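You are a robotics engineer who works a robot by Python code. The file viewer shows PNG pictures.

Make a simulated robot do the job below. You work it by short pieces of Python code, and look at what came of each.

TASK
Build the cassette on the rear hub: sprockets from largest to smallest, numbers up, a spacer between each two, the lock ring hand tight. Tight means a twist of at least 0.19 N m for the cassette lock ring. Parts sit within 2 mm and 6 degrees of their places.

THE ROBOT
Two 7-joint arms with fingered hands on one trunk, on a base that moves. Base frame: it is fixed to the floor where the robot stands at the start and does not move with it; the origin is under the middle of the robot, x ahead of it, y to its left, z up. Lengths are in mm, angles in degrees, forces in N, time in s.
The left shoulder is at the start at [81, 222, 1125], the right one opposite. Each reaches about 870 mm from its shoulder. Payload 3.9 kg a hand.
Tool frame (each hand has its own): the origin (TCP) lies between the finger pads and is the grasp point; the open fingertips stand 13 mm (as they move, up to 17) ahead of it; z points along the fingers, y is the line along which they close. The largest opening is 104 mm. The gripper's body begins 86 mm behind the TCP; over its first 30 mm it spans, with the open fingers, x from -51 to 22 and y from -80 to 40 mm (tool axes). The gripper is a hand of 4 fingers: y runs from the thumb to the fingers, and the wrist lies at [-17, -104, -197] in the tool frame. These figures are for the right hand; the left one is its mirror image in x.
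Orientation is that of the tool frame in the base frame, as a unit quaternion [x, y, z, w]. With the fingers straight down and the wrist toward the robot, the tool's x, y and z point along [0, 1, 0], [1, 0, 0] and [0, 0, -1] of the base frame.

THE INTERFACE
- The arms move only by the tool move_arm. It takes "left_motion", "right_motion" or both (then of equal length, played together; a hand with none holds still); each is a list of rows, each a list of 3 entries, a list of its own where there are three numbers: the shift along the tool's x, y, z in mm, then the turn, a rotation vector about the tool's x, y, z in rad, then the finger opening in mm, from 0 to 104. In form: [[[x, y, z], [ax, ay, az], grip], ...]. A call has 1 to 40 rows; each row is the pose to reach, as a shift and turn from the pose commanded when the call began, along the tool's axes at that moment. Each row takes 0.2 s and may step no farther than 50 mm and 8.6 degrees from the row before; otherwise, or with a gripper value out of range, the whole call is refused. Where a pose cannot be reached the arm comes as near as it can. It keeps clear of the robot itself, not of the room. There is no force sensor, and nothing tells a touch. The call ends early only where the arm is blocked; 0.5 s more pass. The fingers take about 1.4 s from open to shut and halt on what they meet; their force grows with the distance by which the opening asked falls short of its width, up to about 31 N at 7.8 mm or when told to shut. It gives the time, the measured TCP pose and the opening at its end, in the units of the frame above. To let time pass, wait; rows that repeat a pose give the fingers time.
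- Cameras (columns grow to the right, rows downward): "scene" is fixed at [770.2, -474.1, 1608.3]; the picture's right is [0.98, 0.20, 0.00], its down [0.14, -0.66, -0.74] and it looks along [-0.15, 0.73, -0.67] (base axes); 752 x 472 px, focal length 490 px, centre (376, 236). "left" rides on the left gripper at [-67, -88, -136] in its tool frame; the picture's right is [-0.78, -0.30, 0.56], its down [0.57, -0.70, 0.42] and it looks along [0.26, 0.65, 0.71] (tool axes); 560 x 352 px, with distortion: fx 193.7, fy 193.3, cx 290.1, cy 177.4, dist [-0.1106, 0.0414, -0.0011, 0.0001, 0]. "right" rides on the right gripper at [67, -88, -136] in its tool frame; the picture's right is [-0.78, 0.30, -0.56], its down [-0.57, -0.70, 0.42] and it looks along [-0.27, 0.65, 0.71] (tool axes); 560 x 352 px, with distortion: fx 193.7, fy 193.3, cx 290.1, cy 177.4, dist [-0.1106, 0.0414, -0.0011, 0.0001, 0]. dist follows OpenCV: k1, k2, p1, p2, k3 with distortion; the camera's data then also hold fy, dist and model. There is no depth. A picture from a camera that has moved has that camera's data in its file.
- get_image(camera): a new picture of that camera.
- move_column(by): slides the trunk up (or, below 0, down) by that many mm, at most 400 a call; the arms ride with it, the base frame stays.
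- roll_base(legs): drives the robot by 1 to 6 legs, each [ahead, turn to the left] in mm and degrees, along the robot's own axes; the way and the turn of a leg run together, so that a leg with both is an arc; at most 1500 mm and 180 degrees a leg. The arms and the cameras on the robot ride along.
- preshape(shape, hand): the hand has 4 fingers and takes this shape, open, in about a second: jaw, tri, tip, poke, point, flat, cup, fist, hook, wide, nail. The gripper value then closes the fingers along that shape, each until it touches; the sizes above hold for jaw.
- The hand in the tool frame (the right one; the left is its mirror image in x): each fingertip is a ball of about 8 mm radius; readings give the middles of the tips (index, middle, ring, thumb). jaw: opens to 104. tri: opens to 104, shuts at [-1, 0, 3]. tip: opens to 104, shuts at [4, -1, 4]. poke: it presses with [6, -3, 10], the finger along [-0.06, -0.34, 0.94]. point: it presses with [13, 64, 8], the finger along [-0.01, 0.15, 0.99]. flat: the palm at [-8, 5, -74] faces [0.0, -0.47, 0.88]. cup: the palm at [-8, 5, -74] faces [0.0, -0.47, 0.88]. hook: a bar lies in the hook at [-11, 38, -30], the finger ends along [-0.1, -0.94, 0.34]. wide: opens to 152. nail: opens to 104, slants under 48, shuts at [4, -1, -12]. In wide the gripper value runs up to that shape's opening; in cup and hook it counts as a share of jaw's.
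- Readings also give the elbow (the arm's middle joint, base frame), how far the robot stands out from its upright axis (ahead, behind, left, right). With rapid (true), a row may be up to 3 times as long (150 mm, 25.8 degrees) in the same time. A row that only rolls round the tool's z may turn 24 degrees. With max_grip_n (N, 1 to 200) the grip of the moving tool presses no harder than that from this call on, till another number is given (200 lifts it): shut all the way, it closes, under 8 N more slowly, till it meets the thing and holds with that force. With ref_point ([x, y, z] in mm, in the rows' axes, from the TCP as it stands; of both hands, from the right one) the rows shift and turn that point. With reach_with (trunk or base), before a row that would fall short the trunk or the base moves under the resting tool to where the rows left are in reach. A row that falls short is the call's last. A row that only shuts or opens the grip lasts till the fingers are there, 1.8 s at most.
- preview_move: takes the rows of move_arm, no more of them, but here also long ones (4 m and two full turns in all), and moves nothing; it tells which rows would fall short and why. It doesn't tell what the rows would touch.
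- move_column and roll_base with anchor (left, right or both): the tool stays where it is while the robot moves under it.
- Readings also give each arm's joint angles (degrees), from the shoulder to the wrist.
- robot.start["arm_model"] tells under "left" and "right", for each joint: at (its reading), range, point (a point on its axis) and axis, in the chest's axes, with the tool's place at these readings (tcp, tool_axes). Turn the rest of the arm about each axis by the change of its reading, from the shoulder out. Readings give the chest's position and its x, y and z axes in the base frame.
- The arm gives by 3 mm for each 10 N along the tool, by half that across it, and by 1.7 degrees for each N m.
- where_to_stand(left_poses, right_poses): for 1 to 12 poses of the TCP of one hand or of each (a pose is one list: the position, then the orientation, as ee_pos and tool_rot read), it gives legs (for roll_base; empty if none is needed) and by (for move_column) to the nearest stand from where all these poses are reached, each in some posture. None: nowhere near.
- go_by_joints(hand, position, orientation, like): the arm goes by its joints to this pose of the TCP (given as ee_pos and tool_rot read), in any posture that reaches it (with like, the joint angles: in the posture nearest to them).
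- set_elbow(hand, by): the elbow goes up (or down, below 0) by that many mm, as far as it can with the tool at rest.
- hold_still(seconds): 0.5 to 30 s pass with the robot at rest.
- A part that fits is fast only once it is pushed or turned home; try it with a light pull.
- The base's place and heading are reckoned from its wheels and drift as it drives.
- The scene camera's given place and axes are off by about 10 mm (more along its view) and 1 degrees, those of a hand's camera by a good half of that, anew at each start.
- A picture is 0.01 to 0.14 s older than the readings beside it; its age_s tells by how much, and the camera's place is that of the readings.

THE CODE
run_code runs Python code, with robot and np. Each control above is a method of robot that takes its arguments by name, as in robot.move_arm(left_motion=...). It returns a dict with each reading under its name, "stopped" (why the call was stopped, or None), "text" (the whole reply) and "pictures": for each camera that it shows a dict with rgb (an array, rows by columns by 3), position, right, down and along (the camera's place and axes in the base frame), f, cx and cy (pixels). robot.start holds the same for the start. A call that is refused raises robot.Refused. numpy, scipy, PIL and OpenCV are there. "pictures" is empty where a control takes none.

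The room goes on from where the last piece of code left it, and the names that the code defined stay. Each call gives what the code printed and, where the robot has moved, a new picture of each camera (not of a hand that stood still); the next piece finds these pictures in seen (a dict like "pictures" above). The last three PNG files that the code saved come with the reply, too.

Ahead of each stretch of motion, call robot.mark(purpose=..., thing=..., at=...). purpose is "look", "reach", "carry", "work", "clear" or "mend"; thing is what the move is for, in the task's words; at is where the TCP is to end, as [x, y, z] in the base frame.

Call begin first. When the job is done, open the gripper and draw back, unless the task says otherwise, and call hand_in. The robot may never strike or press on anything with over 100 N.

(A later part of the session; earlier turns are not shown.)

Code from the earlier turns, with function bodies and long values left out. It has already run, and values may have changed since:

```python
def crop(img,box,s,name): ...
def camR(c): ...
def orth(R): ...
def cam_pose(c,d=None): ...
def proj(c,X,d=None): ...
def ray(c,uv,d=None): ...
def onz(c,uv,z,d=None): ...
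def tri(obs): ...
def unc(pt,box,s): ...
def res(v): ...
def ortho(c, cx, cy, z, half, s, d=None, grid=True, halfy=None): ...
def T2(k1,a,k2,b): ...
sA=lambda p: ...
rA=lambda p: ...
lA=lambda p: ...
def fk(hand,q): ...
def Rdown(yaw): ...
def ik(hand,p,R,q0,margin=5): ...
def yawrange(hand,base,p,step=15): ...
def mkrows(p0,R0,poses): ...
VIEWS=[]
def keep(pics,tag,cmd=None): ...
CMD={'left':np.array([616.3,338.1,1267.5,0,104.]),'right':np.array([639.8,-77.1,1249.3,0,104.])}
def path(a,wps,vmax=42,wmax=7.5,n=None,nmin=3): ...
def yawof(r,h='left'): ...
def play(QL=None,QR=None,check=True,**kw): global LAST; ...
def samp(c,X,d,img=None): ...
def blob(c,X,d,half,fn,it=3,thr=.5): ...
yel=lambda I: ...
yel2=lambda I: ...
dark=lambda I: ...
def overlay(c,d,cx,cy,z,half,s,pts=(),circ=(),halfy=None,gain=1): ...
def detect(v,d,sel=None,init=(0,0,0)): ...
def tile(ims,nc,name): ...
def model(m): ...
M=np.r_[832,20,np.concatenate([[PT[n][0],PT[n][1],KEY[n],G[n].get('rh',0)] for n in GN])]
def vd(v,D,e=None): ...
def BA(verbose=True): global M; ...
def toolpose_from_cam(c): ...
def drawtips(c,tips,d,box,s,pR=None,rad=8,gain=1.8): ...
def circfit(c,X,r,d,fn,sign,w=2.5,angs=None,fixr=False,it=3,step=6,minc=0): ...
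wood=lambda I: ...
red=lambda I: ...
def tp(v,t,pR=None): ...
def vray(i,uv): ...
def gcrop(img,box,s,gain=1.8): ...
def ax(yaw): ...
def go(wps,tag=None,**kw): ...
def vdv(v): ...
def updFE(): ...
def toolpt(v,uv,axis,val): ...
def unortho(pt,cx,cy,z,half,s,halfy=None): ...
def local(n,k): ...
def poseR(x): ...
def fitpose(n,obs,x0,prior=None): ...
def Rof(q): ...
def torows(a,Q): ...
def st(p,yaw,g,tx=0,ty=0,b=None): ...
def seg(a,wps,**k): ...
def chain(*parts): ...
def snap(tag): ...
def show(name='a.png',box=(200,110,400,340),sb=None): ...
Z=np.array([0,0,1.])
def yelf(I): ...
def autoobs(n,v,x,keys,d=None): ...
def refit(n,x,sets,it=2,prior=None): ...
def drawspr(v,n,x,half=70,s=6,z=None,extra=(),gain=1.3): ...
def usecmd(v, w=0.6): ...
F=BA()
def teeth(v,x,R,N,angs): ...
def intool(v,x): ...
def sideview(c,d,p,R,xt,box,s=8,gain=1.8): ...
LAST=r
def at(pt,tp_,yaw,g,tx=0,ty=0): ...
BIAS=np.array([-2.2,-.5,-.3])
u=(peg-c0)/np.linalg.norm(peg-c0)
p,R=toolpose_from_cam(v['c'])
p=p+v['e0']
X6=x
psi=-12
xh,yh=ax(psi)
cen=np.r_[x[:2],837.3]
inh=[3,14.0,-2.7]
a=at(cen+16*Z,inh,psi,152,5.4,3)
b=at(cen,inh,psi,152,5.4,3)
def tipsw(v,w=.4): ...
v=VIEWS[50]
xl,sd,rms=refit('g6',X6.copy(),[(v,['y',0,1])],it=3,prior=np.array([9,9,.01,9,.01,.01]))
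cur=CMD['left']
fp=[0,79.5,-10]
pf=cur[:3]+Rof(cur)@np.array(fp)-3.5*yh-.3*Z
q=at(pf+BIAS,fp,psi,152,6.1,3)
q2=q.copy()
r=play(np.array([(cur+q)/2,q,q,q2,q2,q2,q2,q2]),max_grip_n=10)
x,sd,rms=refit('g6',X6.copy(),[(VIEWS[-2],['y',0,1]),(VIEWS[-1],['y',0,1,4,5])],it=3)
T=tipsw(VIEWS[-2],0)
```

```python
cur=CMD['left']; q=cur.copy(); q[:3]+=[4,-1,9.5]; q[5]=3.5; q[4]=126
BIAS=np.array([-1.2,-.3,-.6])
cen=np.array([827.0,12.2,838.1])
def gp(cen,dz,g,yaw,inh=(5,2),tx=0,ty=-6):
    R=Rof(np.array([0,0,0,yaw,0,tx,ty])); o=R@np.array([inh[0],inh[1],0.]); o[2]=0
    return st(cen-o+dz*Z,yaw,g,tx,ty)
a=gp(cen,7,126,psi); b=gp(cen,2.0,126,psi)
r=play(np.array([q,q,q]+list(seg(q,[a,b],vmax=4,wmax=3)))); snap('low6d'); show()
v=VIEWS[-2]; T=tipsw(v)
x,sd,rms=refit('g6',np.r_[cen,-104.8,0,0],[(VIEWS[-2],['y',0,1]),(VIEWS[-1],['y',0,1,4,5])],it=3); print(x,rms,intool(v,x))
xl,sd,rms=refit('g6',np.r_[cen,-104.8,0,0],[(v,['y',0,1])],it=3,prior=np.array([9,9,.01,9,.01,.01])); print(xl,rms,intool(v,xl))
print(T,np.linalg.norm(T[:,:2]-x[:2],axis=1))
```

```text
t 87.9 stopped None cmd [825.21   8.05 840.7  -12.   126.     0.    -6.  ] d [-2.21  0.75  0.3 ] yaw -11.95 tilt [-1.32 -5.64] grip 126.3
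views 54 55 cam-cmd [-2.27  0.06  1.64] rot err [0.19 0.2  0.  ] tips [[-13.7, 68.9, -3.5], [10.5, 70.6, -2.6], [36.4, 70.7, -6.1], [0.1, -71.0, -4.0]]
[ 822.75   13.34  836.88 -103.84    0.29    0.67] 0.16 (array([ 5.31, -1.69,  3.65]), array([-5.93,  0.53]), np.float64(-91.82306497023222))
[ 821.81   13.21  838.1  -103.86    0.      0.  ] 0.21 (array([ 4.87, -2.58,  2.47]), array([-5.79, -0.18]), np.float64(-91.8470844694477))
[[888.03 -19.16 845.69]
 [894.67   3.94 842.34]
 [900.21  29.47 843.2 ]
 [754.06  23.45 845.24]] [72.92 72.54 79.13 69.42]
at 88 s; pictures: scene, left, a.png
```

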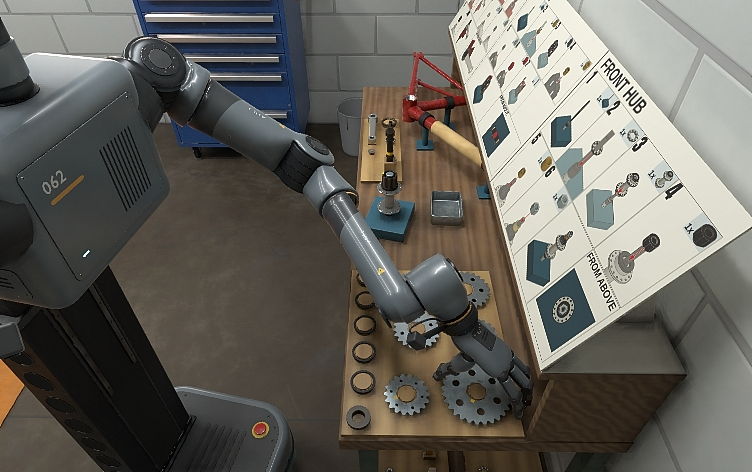

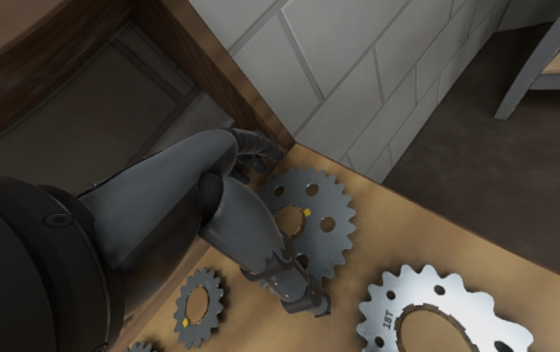

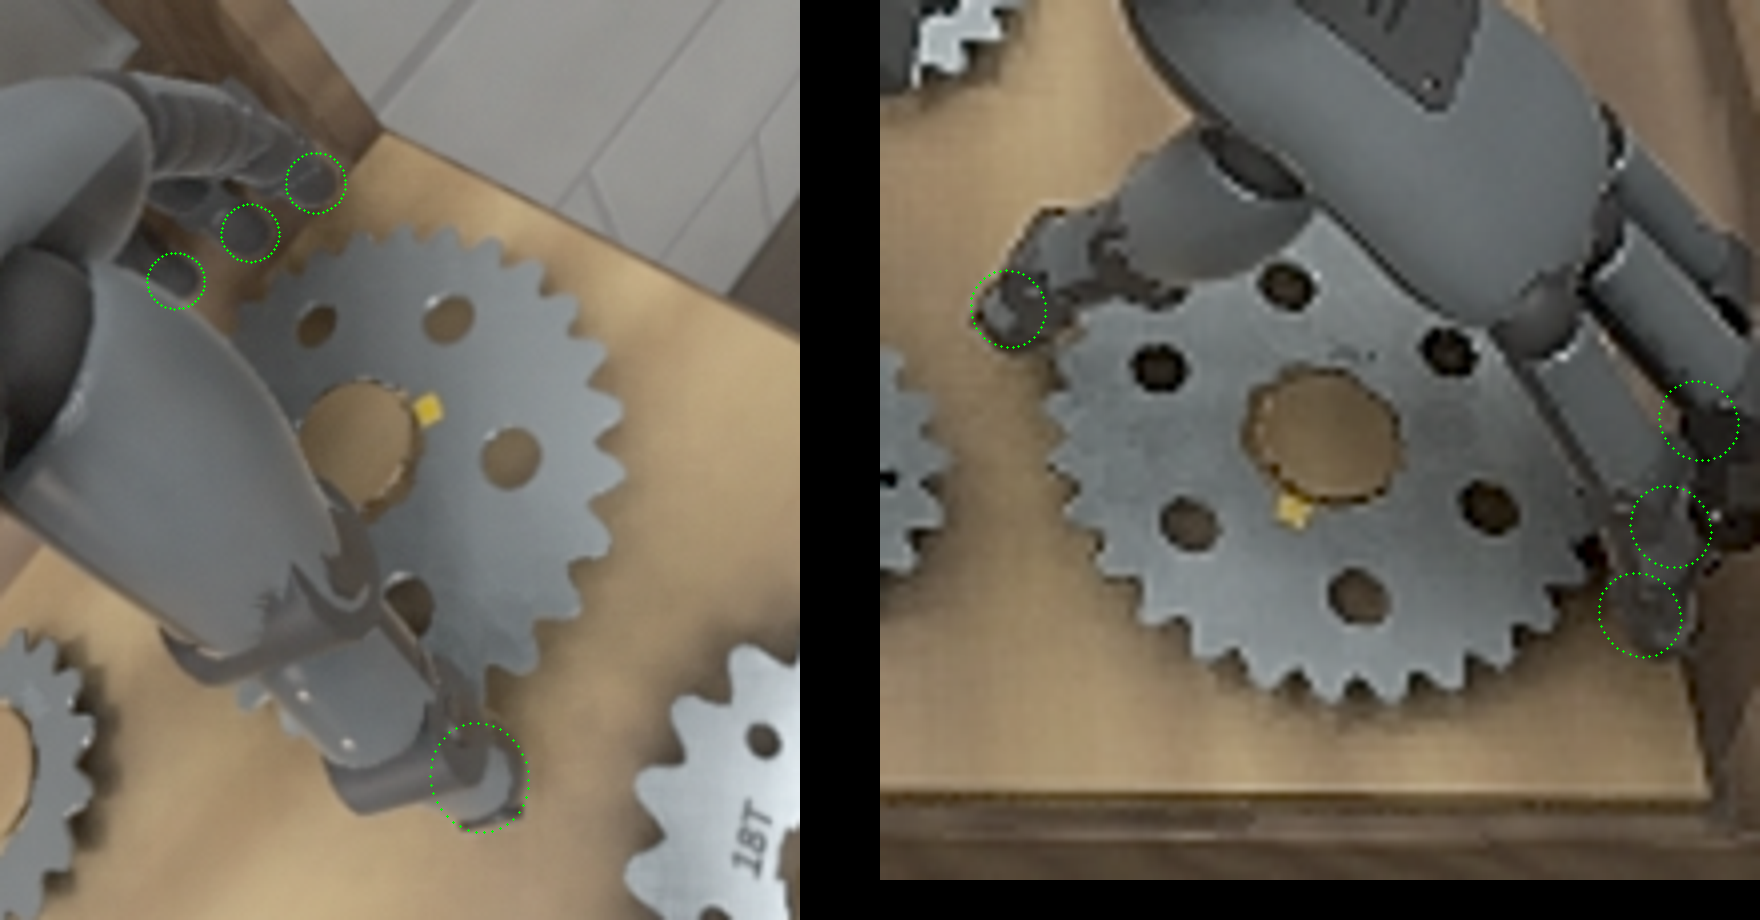

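```python
X6=np.array([822.5,13.3,838.1,-103.85,0,0])
q=CMD['left'].copy(); q[:3]+=-2.8*yh-1.7*Z; q2=q.copy(); q2[4]=0
r=play(np.array([q,q,q2,q2,q2,q2]),max_grip_n=12); snap('grip6d'); show()
v=VIEWS[-2]; T=tipsw(v,0)
x,sd,rms=refit('g6',X6.copy(),[(VIEWS[-2],['y',0,1]),(VIEWS[-1],['y',0,1,2,3,4,5])],it=3); print(x,rms,intool(v,x))
print(T,np.linalg.norm(T[:,:2]-x[:2],axis=1))
```

```text
t 90.3 stopped None cmd [822.47   8.63 839.   -12.     0.     0.    -6.  ] d [ 0.03 -1.13  4.4 ] yaw -12.11 tilt [-1.36 -5.96] grip 107.3
views 56 57 cam-cmd [-0.13 -1.48  4.74] rot err [-0.1  -0.18  0.03] tips [[-12.2, 56.7, 3.8], [10.7, 59.7, 3.2], [33.7, 53.0, 0.1], [0.3, -64.9, -1.3]]
[ 822.7    12.63  838.1  -104.29   -0.28    0.23] 0.17 (array([ 5.8 , -0.84,  4.87]), array([-5.85,  0.27]), np.float64(-92.28062897649329))
[[875.27 -16.74 841.21]
 [882.96   4.96 839.34]
 [881.24  29.05 839.94]
 [759.03  21.27 844.71]] [60.22 60.75 60.8  64.25]
at 90 s; pictures: scene, left, a.png
```

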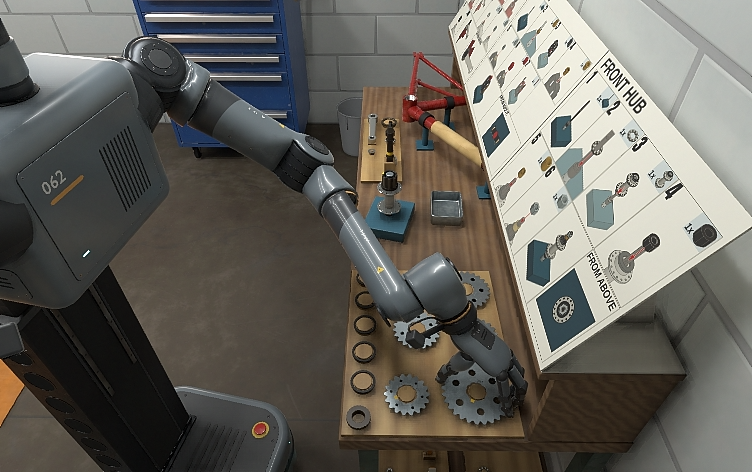

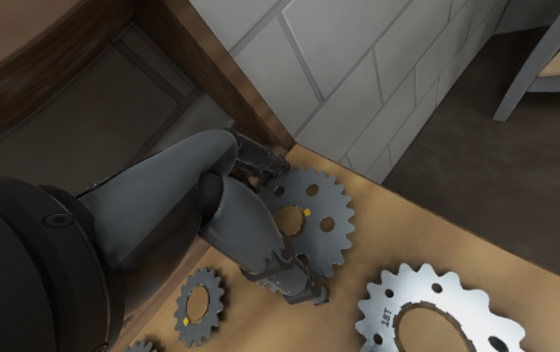

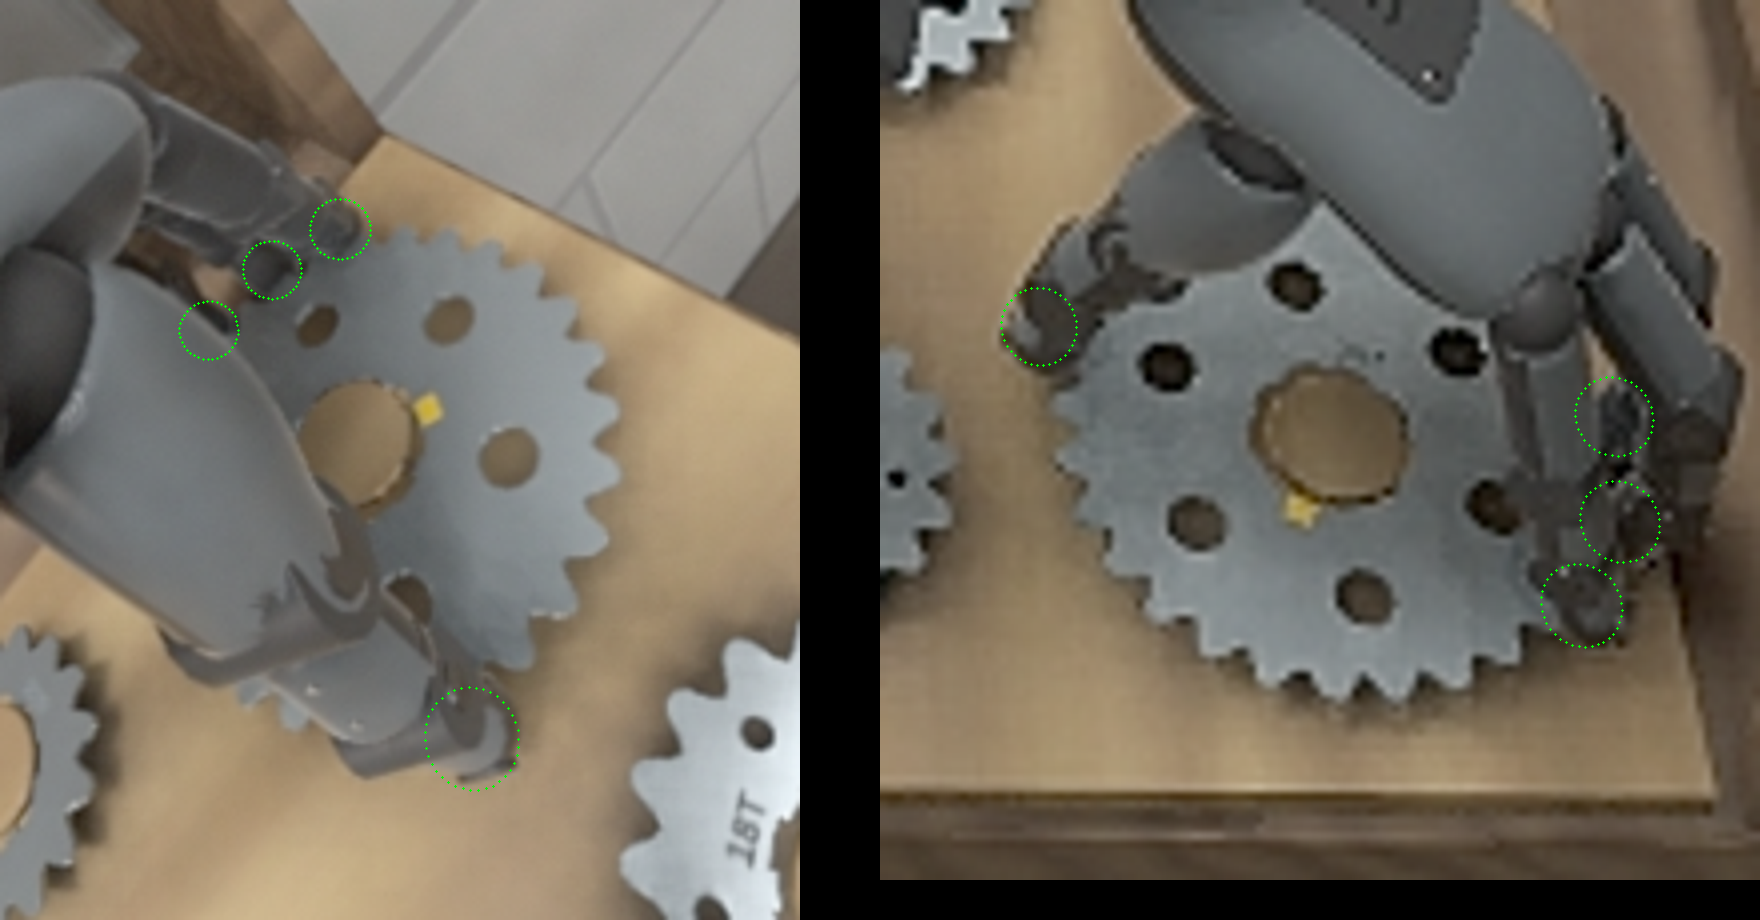

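```python
def gripcheck(n,x0,lk,sk,w=0):
    v=VIEWS[-2]; T=tipsw(v,w)
    x,sd,rms=refit(n,x0.copy(),[(VIEWS[-2],lk),(VIEWS[-1],sk)],it=3); c,tl,ka=intool(v,x); print('pose',x,rms,'in tool',c,tl,round(ka,1))
    nrm=poseR(x)[:,2]; print('tips above top',(T-x[:3])@nrm,'radius',np.linalg.norm(T[:,:2]-x[:2],axis=1))
    return x
q=CMD['left'].copy(); q[2]-=1.0
r=play(np.array([q,q,q,q]),max_grip_n=4); snap('grip6e'); show()
x=gripcheck('g6',X6,['y',0,1],['y',0,2,3,4,5])
```

```text
t 91.6 stopped None cmd [822.47   8.63 838.   -12.     0.     0.    -6.  ] d [ 0.83 -2.23  3.7 ] yaw -12.09 tilt [-0.88 -6.01] grip 106.1
views 58 59 cam-cmd [-0.46 -2.65  5.45] rot err [-0.21 -0.15  0.15] tips [[-12.2, 56.7, 3.8], [9.7, 60.1, 3.5], [34.4, 52.6, 0.2], [0.2, -64.5, -2.3]]
pose [ 822.35   11.86  838.66 -104.73    0.41    1.13] 0.25 in tool [ 5.86 -1.51  3.3 ] [-6.3   1.42] -92.6
tips above top [2.93 0.9  1.28 4.62] radius [60.93 61.73 61.25 63.22]
at 92 s; pictures: scene, a.png
```

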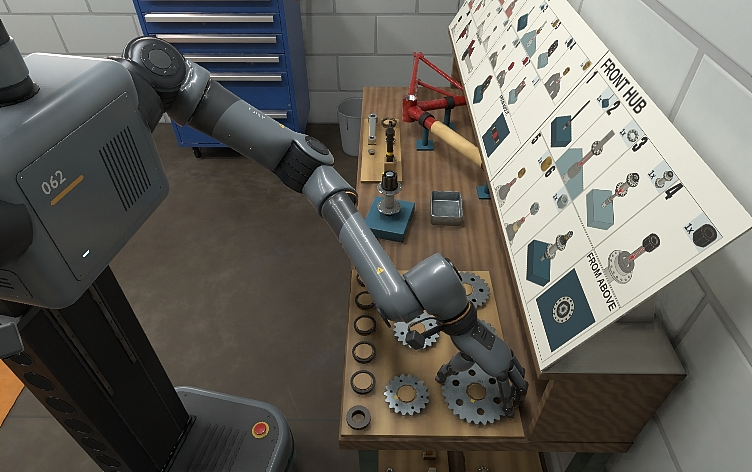

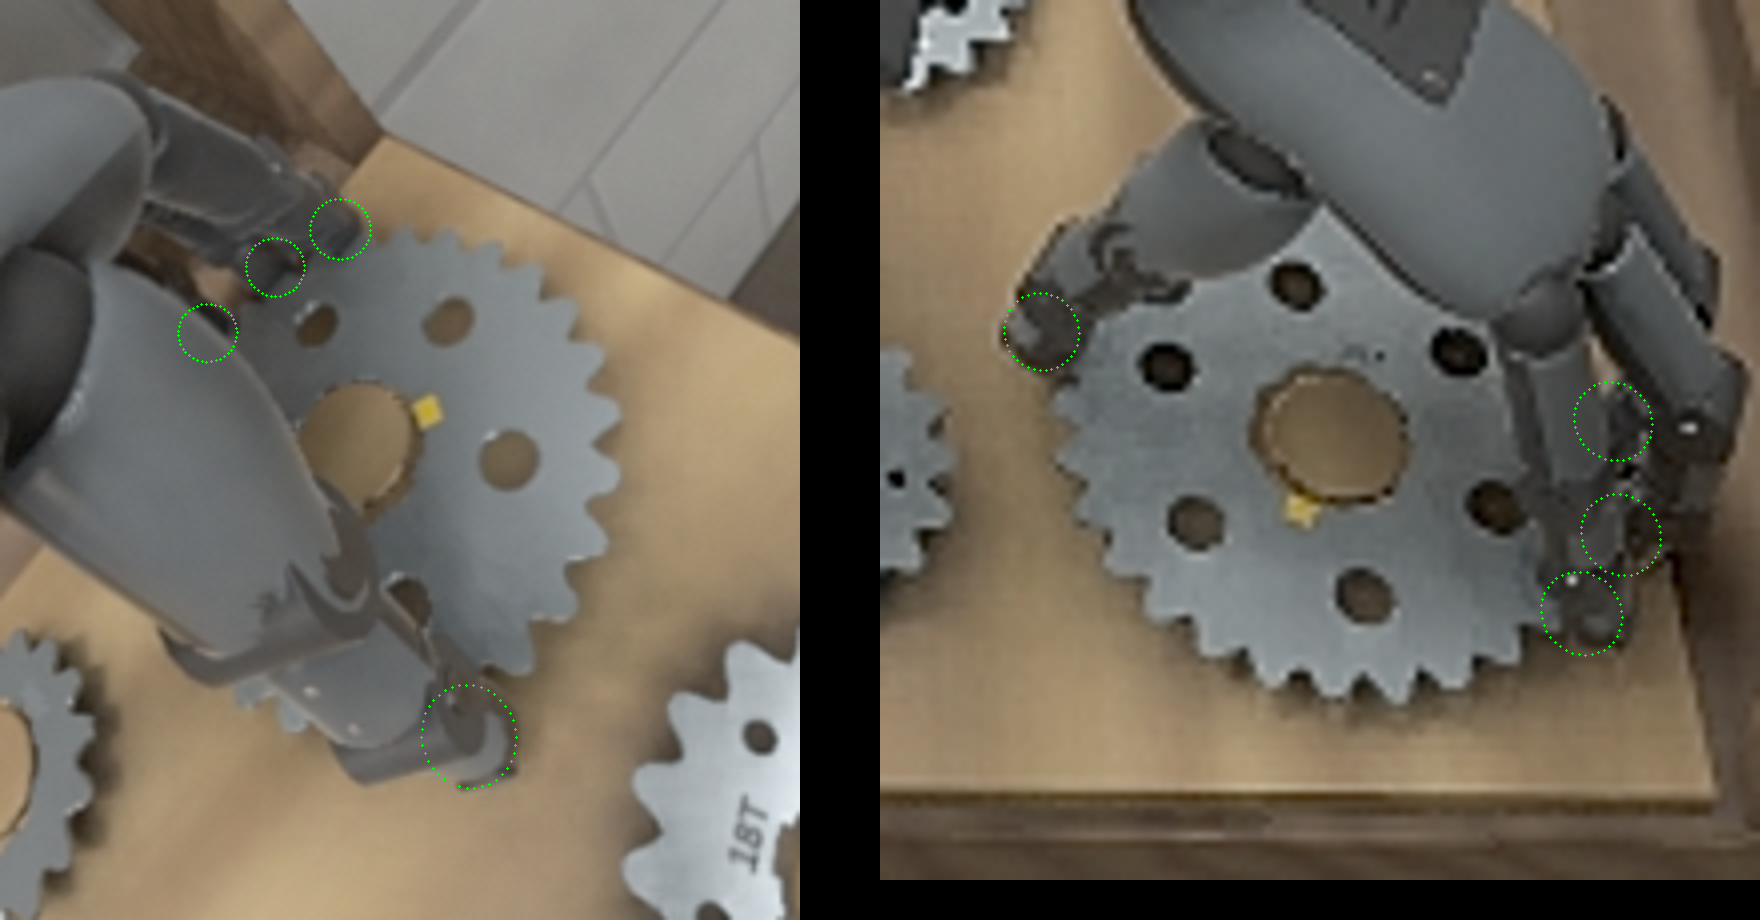

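```python
q=CMD['left'].copy(); q[4]=115
r=play(np.array([q,q,q,q])); snap('grip6f'); show()
x=gripcheck('g6',X6,['y',0,1],['y',0,2,3,4,5])
print('first attempt'); v=VIEWS[10]; p,R=toolpose_from_cam(v['c']); p=p+v['e0']
x1,sd,rms=refit('g6',np.array([824.7,11.9,838.1,-118.3,0,0]),[(VIEWS[10],['y',0,1]),(VIEWS[11],['y',0,1,5])],it=3); print(x1,rms,p,np.array([p+R@np.array(t) for t in [[-12.3,60.8,2.9],[10,66.5,1.1],[33.8,55.8,1.3],[.4,-72.6,-5.5]]]))
```

```text
t 92.9 stopped None cmd [822.47   8.63 838.   -12.   115.     0.    -6.  ] d [-0.87 -0.53  1.2 ] yaw -12.09 tilt [-0.86 -5.85] grip 111.3
views 60 61 cam-cmd [-1.2   0.35  2.16] rot err [-0.34 -0.02  0.13] tips [[-11.7, 60.0, 2.2], [10.9, 64.5, 1.0], [34.2, 57.6, 1.2], [0.0, -66.5, -2.3]]
pose [ 822.86   12.99  837.53 -104.54    0.09    0.02] 0.22 in tool [4.85 0.45 1.65] [-6.09  0.39] -92.5
tips above top [ 1.62  0.44 -2.28  3.99] radius [61.78 64.33 64.2  67.13]
first attempt
[ 824.38   11.97  838.22 -117.87    1.11    0.32] 0.09 [825.7    7.76 836.8 ] [[881.3  -19.8  834.37]
 [892.54   0.29 836.14]
 [888.32  26.05 835.79]
 [755.62  26.86 841.79]]
at 93 s; pictures: scene, left, a.png
```

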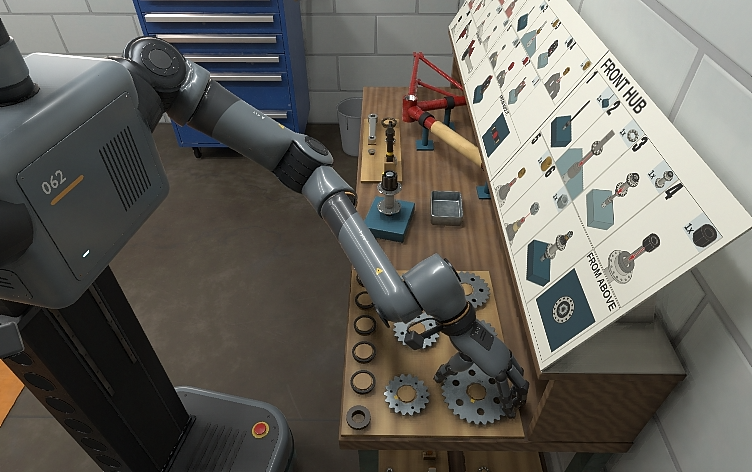

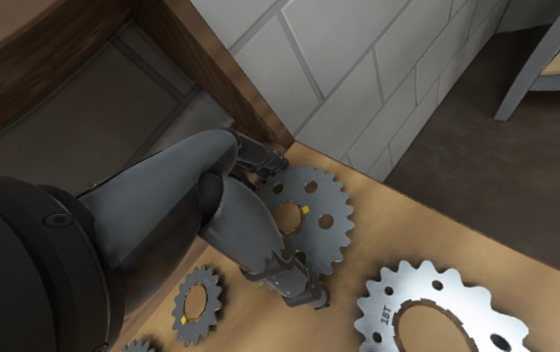

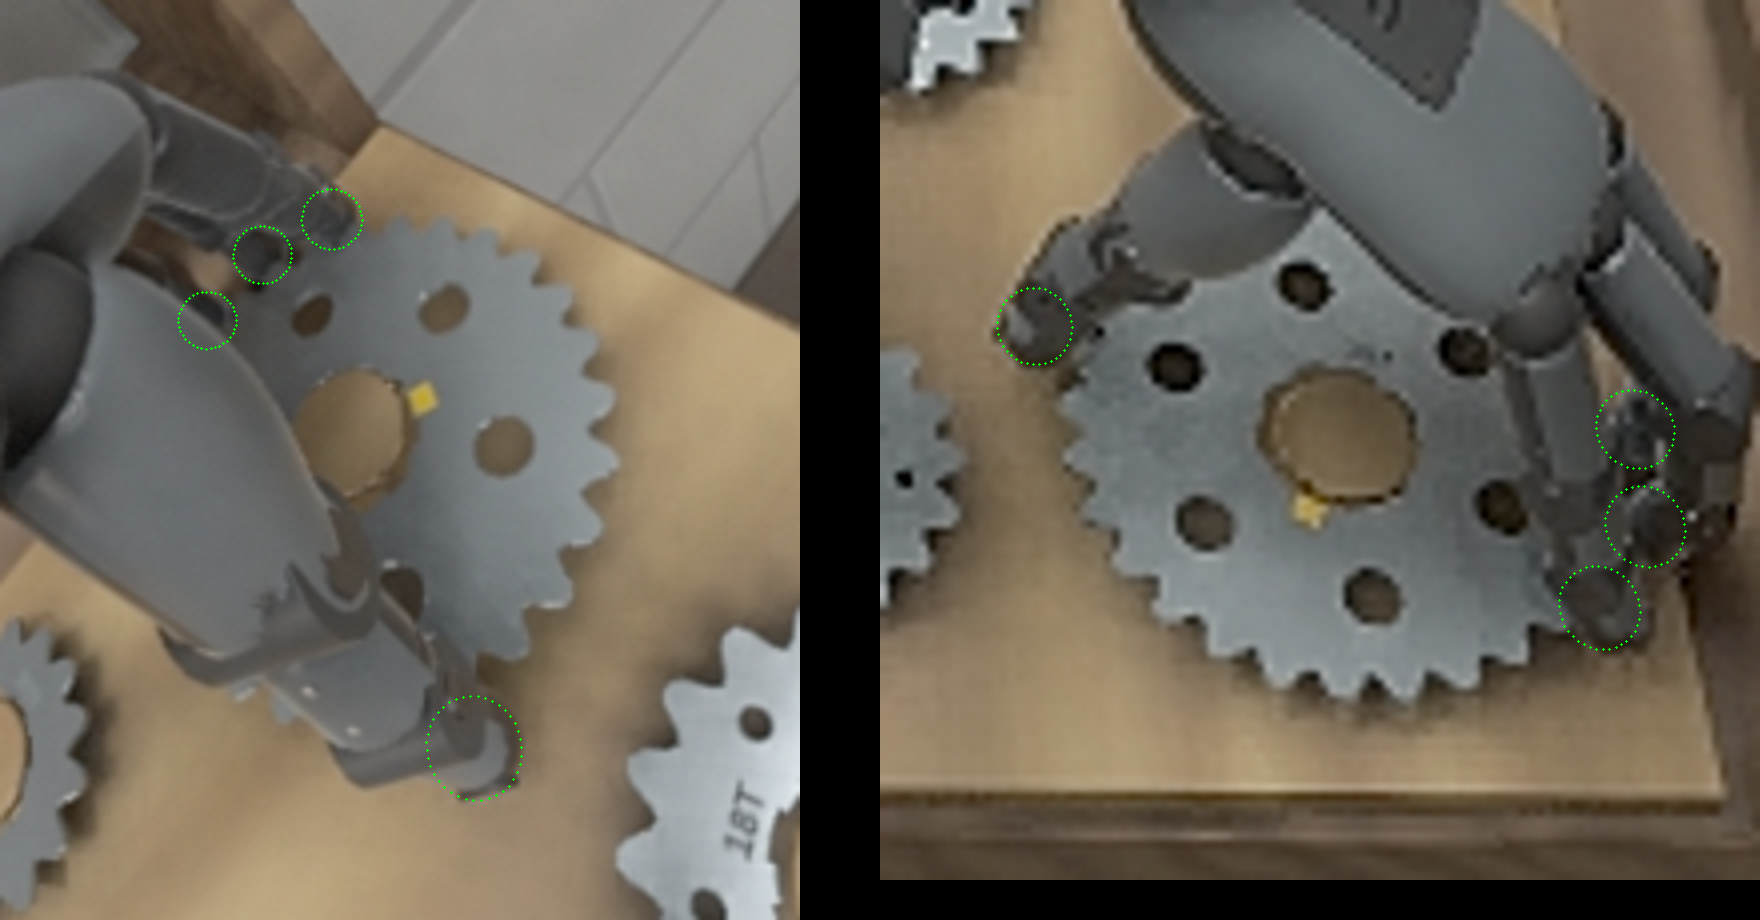

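```python
import inspect
print(CMD, BIAS)
print(LAST['text'])
print(X6, F, M)
from PIL import Image
r=robot.get_image(camera='scene'); Image.fromarray(r['pictures']['scene']['rgb']).resize((1504,944),Image.LANCZOS).save('/tmp/a.png')
r=robot.get_image(camera='left'); Image.fromarray(r['pictures']['left']['rgb']).resize((1680,1056),Image.LANCZOS).save('/tmp/b.png')
```

```text
{'left': array([822.47,   8.63, 838.  , -12.  , 115.  ,   0.  ,  -6.  ]), 'right': array([ 470., -400., 1120.,  -30.,  104.,    0.,    0.])} [-1.2 -0.3 -0.6]
time_s: 92.9
left_ee_pos: [821.6, 8.1, 839.2]
left_tool_rot: [0.777, 0.628, -0.038, 0.035]
left_grip_width: 111.3
left_shape: wide
left_fingertips: [[-11.7, 60.0, 2.2], [10.9, 64.5, 1.0], [34.2, 57.6, 1.2], [0.0, -66.5, -2.3]]
left_joint angles: [47.4, 22.3, -57.8, 70.7, 28.7, -51.1, 49.9]
left_elbow: [448.9, 275.7, 1070.7]
right_ee_pos: [467.5, -400.8, 1121.1]
right_tool_rot: [0.866, 0.501, 0.001, 0.001]
right_grip_width: 103.7
right_shape: jaw
right_fingertips: [[12.4, 58.7, 2.8], [-10.9, 60.1, 4.6], [-34.8, 59.6, 0.8], [0.3, -59.6, 1.6]]
right_joint angles: [-35.6, 59.5, 63.5, 139.1, -111.9, 95.9, -141.9]
right_elbow: [91.6, -478.0, 1147.1]
left joints allow a turn about the tool's z of: [60.0, -70.0]
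trunk travel left (down, up): [-695.0, 245.0]
robot x, y, heading: [138.4, -1.4, 0.1]
stands out: [767.0, 235.0, 353.0, 540.0]
chest position: [138.4, 1.1, 1240.6]
chest axes: [[1.0, -0.0008, 0.0003], [0.0008, 1.0, 0.0002], [-0.0003, -0.0002, 1.0]]
[ 822.5    13.3   838.1  -103.85    0.      0.  ] {'g6': array([824.95,  11.39, 838.14]), 'y6': array([815.85,  -5.56, 838.14]), 'h60': array([826.07, -25.03, 838.14]), 'h61': array([857.05,  -5.86, 838.14]), 'h62': array([855.93,  30.56, 838.14]), 'h63': array([823.84,  47.8 , 838.14]), 'h64': array([792.86,  28.63, 838.14]), 'h65': array([793.97,  -7.79, 838.14]), 'g5': array([785.25, 239.96, 838.14]), 'y5': array([767.58, 247.55, 838.14]), 'h50': array([753.  , 236.13, 838.14]), 'h51': array([772.44, 210.11, 838.14]), 'h52': array([804.7 , 213.94, 838.14]), 'h53': array([817.51, 243.79, 838.14]), 'h54': array([798.06, 269.81, 838.14]), 'h55': array([765.81, 265.98, 838.14]), 'g4': array([703.53, 119.26, 838.14]), 'y4': array([713.68, 102.93, 838.14]), 'h40': array([729.51, 105.36, 838.14]), 'h41': array([728.56, 134.81, 838.14]), 'h42': array([702.59, 148.71, 838.14]), 'h43': array([677.56, 133.16, 838.14]), 'h44': array([678.51, 103.72, 838.14]), 'h45': array([704.48,  89.82, 838.14]), 'g3': array([708.44, -18.26, 838.14]), 'y3': array([692.11, -28.41, 838.14]), 'h30': array([696.  , -41.53, 838.14]), 'h31': array([722.37, -40.68, 838.14]), 'h32': array([734.82, -17.4 , 838.14]), 'h33': array([720.89,   5.01, 838.14]), 'h34': array([694.51,   4.16, 838.14]), 'h35': array([682.07, -19.12, 838.14]), 'g2': array([819.48, 134.3 , 838.14]), 'y2': array([812.57, 152.25, 838.14]), 'g1': array([667.91, 228.94, 838.14]), 'y1': array([686.94, 226.17, 838.14])} [ 838.14   19.23  824.95   11.39 -118.25   36.43  785.25  239.96  156.77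   32.48  703.53  119.26  -58.15   29.46  708.44  -18.26 -148.14   26.39  819.48
  134.3   111.06   -0.    667.91  228.94   -8.3     0.  ]
at 93 s; pictures: a.png, b.png
```

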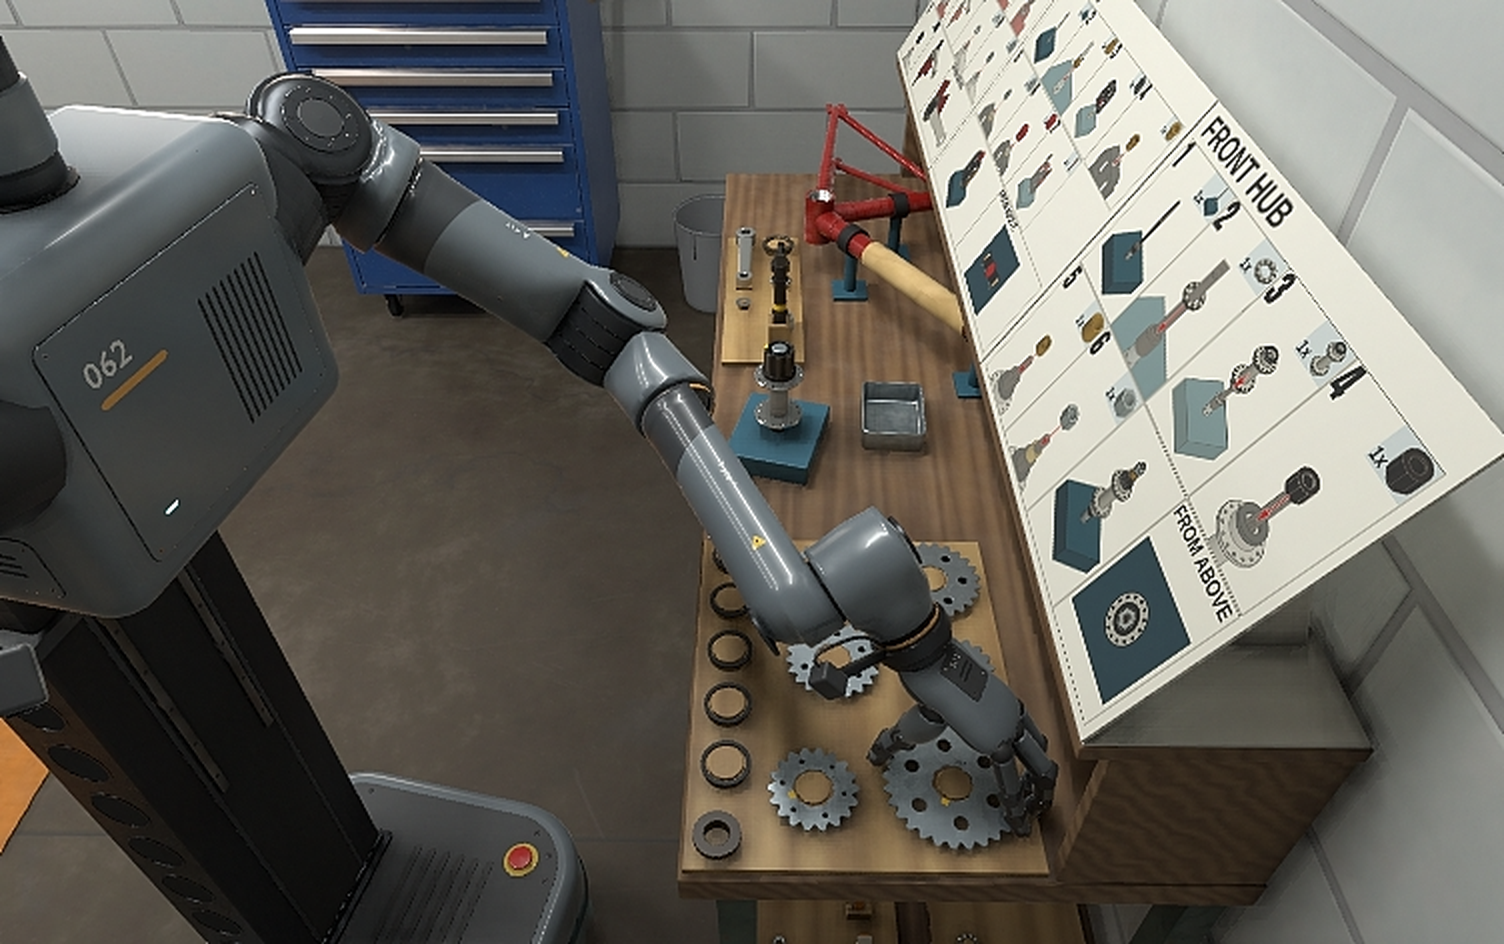

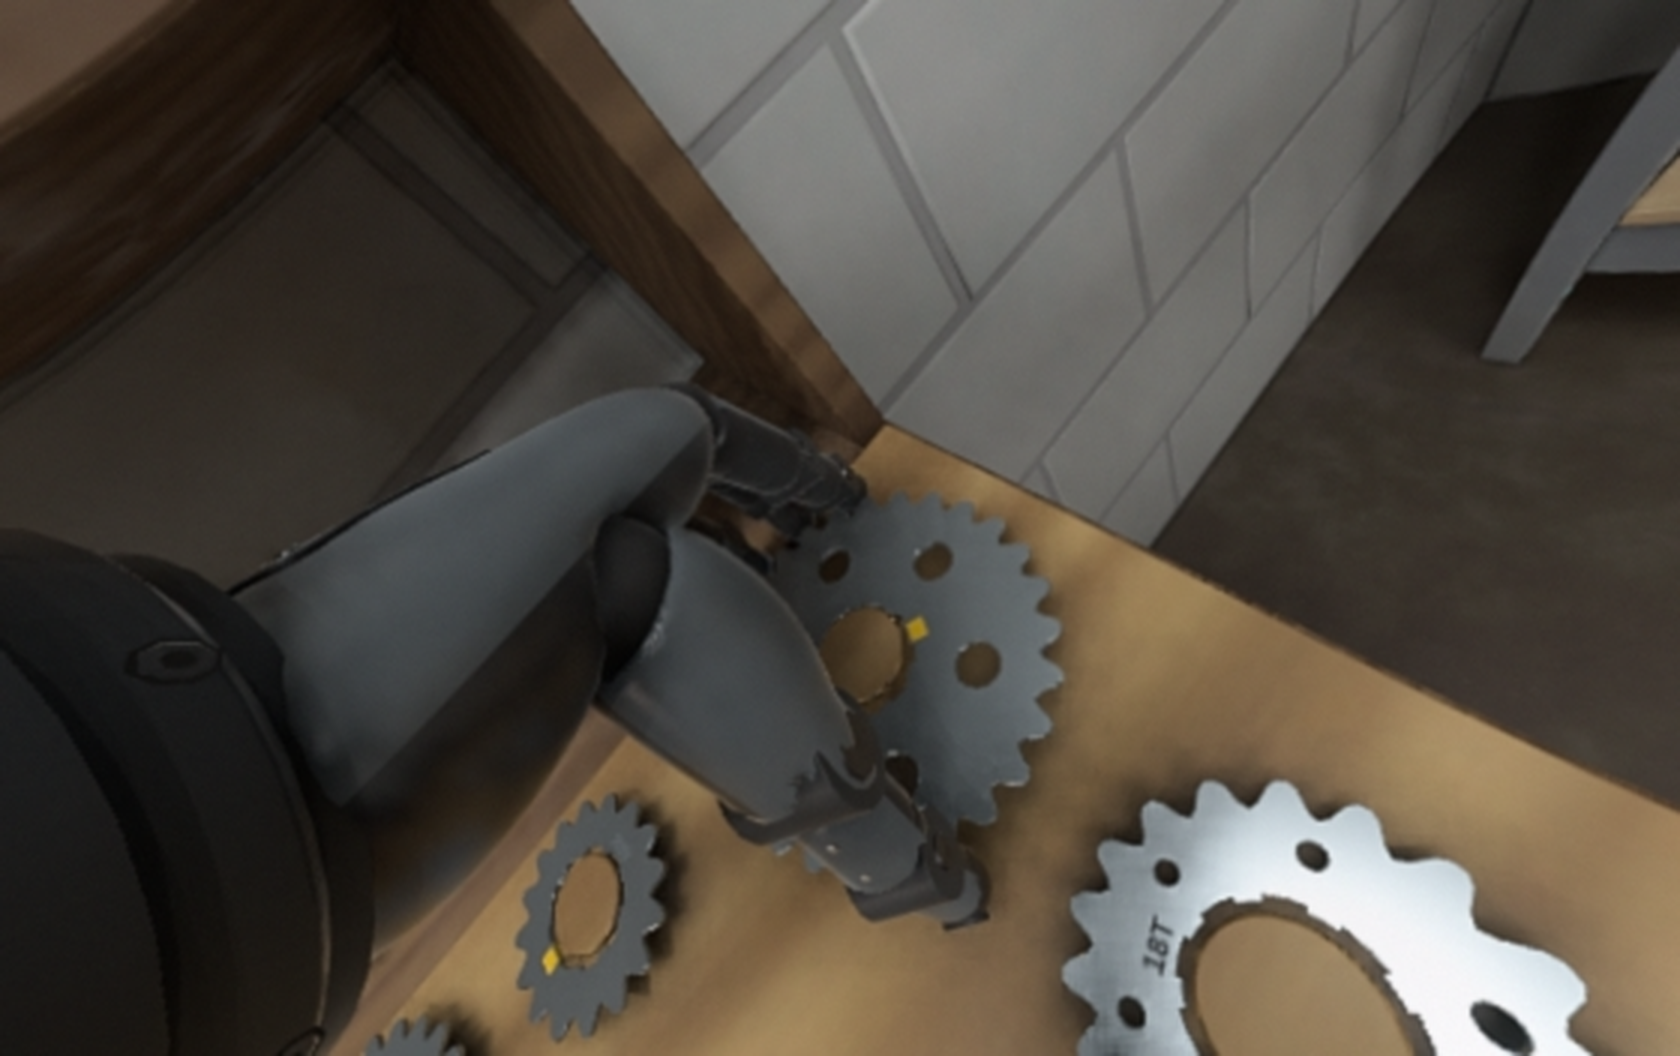

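```python
cen=np.array([822.8,13.0,838.1])
xh,yh=ax(-12)
p=cen-4.8*xh-0.0*yh; p[2]=836.4
q=st(p,-12,122,-1.2,0)
print(q)
robot.mark(purpose='mend',thing='largest sprocket',at=[float(a) for a in p])
q0=CMD['left'].copy(); q1=q0.copy(); q1[4]=122
QL=chain((q1,None),([q],dict(n=3)))
print(np.round(QL,2))
r=play(QL)
print(LAST['left_ee_pos'],LAST['left_fingertips'],LAST['left_grip_width'])
snap('level')
try:
    print(gripcheck('g6',X6,['y',0,1],['y',0,2,3,4,5]))
except Exception as e: print(e)
```

```text
[823.    8.6 837.  -12.  122.   -1.2   0. ]
[[822.47   8.63 838.   -12.   122.     0.    -6.  ]
 [822.62   8.63 837.73 -12.   122.    -0.33  -4.37]
 [822.87   8.61 837.24 -12.   122.    -0.91  -1.46]
 [823.     8.6  837.   -12.   122.    -1.2    0.  ]]
t 94.2 stopped None cmd [823.    8.6 837.  -12.  122.   -1.2   0. ] d [-1.3 -0.4 -0.1] yaw -12.02 tilt [ 1.18 -0.37] grip 121.4
[821.7, 8.2, 836.9] [[-13.9, 68.1, -1.5], [10.7, 68.9, -1.8], [35.7, 69.6, -5.1], [-1.5, -69.6, -4.1]] 121.4
views 62 63 cam-cmd [-2.85 -0.23 -1.01] rot err [-0.   -0.25  0.11] tips [[-13.9, 68.1, -1.5], [10.7, 68.9, -1.8], [35.7, 69.6, -5.1], [-1.5, -69.6, -4.1]]
pose [ 824.48   13.24  835.07 -107.17   -2.48    0.22] 1.29 in tool [5.6 2.4 1.4] [2.22 0.9 ] -95.0
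tips above top [3.17 4.44 8.71 4.1 ] radius [68.45 66.61 73.51 72.45]
[ 824.48   13.24  835.07 -107.17   -2.48    0.22]
at 94 s; pictures: scene, left
```

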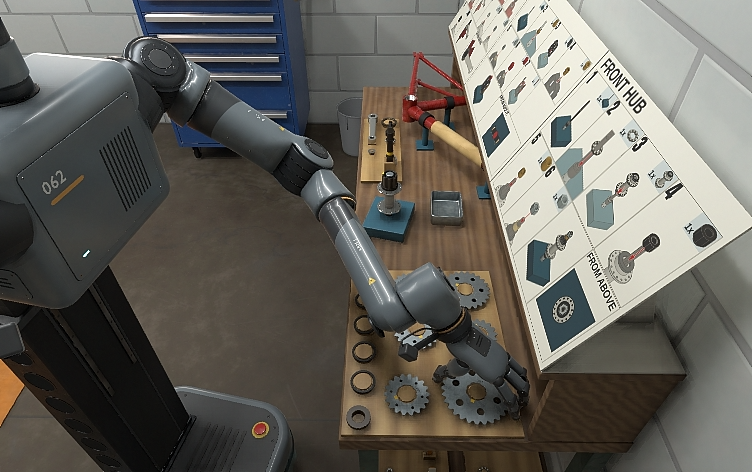

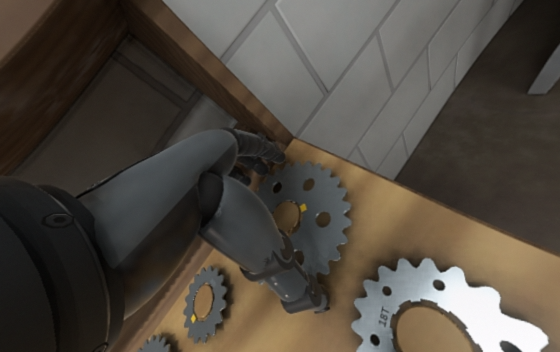

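```python
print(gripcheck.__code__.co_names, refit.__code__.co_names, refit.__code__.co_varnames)
import dis
def crop(v,box,s,gain=1.6):
    return gcrop(VIEWS[v]['rgb'] if isinstance(VIEWS[v],dict) and 'rgb' in VIEWS[v] else VIEWS[v][0]['rgb'],box,s,gain)
print(type(VIEWS[62]), VIEWS[62].keys() if isinstance(VIEWS[62],dict) else len(VIEWS[62]))
```

```text
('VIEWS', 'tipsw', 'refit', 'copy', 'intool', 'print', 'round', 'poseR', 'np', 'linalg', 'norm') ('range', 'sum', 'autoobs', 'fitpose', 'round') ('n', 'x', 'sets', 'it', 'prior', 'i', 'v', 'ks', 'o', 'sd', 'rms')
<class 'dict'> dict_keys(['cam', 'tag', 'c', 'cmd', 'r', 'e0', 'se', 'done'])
at 94 s; pictures: none, as the robot has not moved
```

```python
def crop(v,box,s,gain=1.6):
    return gcrop(VIEWS[v]['c']['rgb'],box,s,gain)
a=crop(62,(230,120,380,320),6); b=crop(63,(420,340,545,440),9)
print(type(a))
def sv(im,name):
    (im if isinstance(im,Image.Image) else Image.fromarray(im)).save('/tmp/'+name)
sv(a,'a.png'); sv(b,'b.png')
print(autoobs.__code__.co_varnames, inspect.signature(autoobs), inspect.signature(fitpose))
for lk,sk in [(['y',0,1],['y',0,4,5]),(['y',0,1],['y',0,3,4,5]),(['y',0,1,5],['y',0,3,4,5])]:
    x=refit('g6',X6.copy(),[(62,lk),(63,sk)])
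    print(x)
```

```text
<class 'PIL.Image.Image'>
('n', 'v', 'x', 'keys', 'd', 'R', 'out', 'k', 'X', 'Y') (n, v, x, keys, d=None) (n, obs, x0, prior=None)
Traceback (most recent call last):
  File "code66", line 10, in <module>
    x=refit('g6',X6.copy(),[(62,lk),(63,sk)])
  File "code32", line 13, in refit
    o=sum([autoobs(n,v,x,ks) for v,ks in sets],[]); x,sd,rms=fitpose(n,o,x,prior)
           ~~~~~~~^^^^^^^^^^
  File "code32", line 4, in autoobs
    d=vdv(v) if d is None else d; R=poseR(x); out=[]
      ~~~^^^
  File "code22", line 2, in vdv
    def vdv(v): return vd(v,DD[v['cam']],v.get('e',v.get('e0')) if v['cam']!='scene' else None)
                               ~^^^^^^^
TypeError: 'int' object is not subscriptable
at 94 s; pictures: a.png, b.png
```

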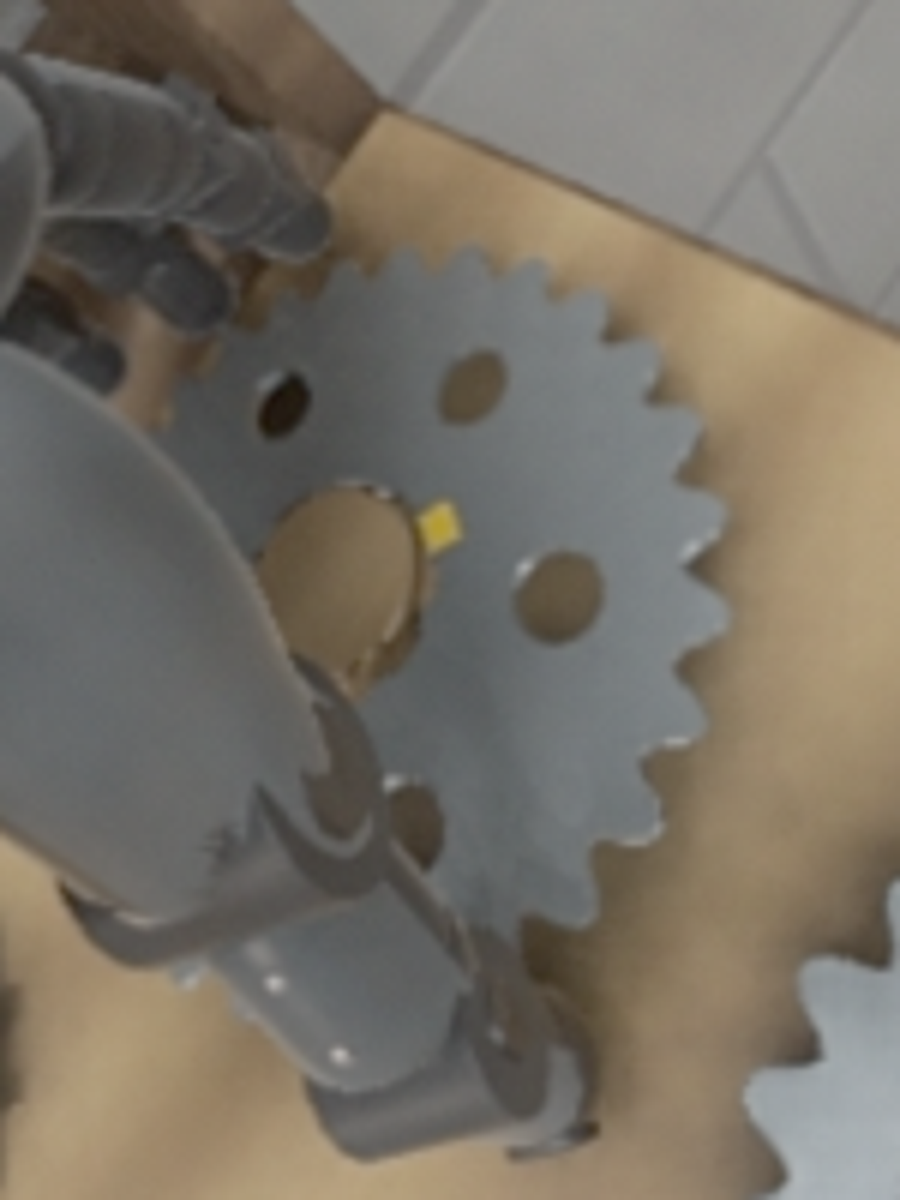

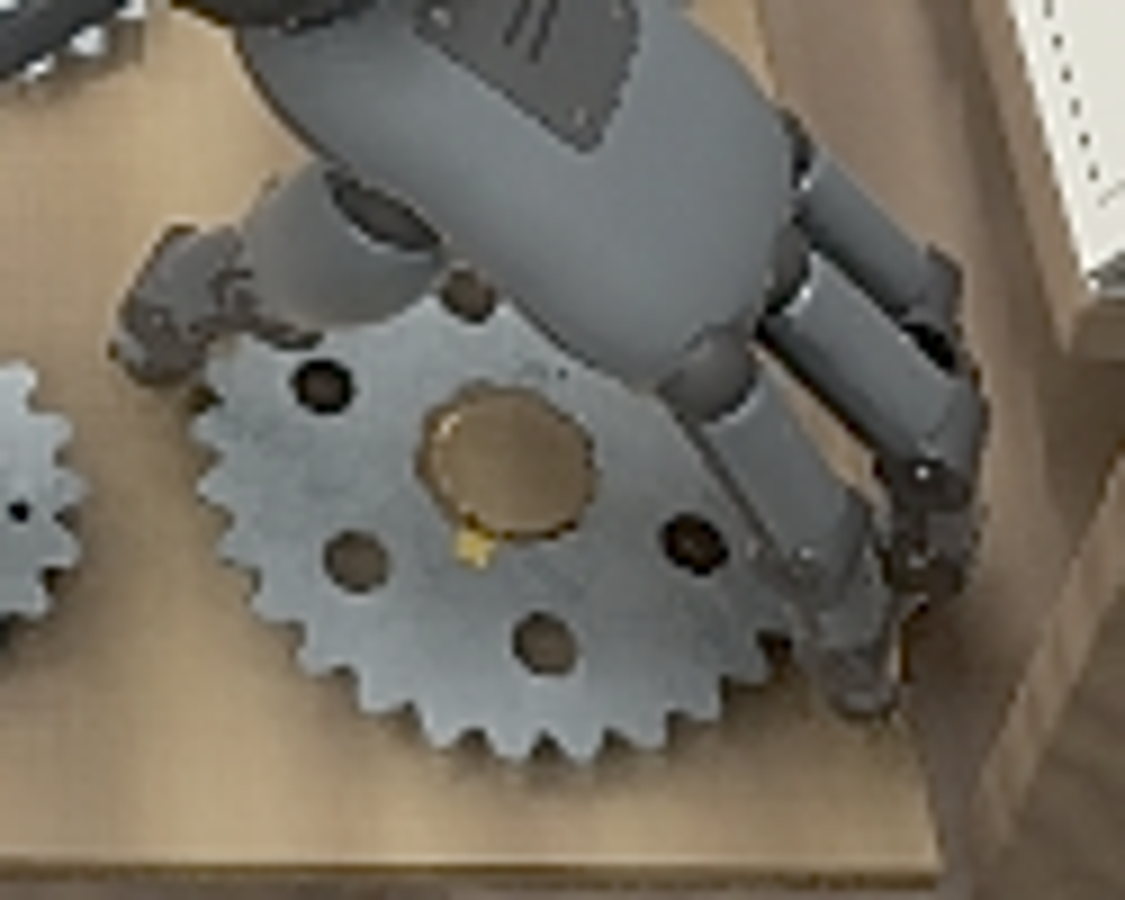

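```python
x=gripcheck('g6',X6,['y',0,1,5],['y',0,1,4,5])
x=gripcheck('g6',x,['y',0,1,5],['y',0,1,3,4,5])
X6=x.copy()
```

```text
pose [ 822.6    12.77  837.18 -104.77   -0.07    0.39] 0.23 in tool [ 4.73  0.71 -0.74] [-0.1   1.57] -92.7
tips above top [2.64 2.92 6.19 1.44] radius [69.89 68.42 75.44 70.64]
pose [ 822.55   12.76  837.24 -104.72   -0.01    0.44] 0.22 in tool [ 4.71  0.66 -0.8 ] [-0.15  1.63] -92.6
tips above top [2.67 2.92 6.18 1.32] radius [69.93 68.46 75.49 70.59]
at 94 s; pictures: none, as the robot has not moved
```

```python
q=CMD['left'].copy(); q[2]-=1.1; q[5]=-0.8; q[:2]+=0.3*yh[:2]
q2=q.copy(); q2[4]=0
r=play(chain((q,None),(q2,None),(q2,None),(q2,None)),max_grip_n=4)
print(LAST['left_ee_pos'],LAST['left_fingertips'],LAST['left_grip_width'])
snap('close4')
x=gripcheck('g6',X6,['y',0,1,5],['y',0,1,4,5])
sv(crop(len(VIEWS)-2,(230,120,380,320),6),'a.png'); sv(crop(len(VIEWS)-1,(420,340,545,440),9),'b.png')
```

```text
t 95.7 stopped None cmd [823.3    8.54 835.9  -12.     0.    -0.8    0.  ] d [-0.2  -0.44  1.9 ] yaw -12.02 tilt [ 1.59 -0.33] grip 118.1
[823.1, 8.1, 837.8] [[-11.9, 58.7, 3.2], [10.4, 63.0, 3.3], [33.5, 51.3, -0.2], [0.1, -74.4, -6.1]] 118.1
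views 64 65 cam-cmd [-0.56 -1.37  2.2 ] rot err [-0.8   0.07  0.14] tips [[-11.9, 58.7, 3.2], [10.4, 63.0, 3.3], [33.5, 51.3, -0.2], [0.1, -74.4, -6.1]]
pose [ 822.6    13.21  837.38 -104.05    1.61    0.67] 0.21 in tool [ 5.38 -1.5   0.53] [-1.35  2.6 ] -92.0
tips above top [0.47 0.04 2.46 3.45] radius [62.67 64.74 59.78 73.25]
at 96 s; pictures: scene, left, a.png, b.png
```

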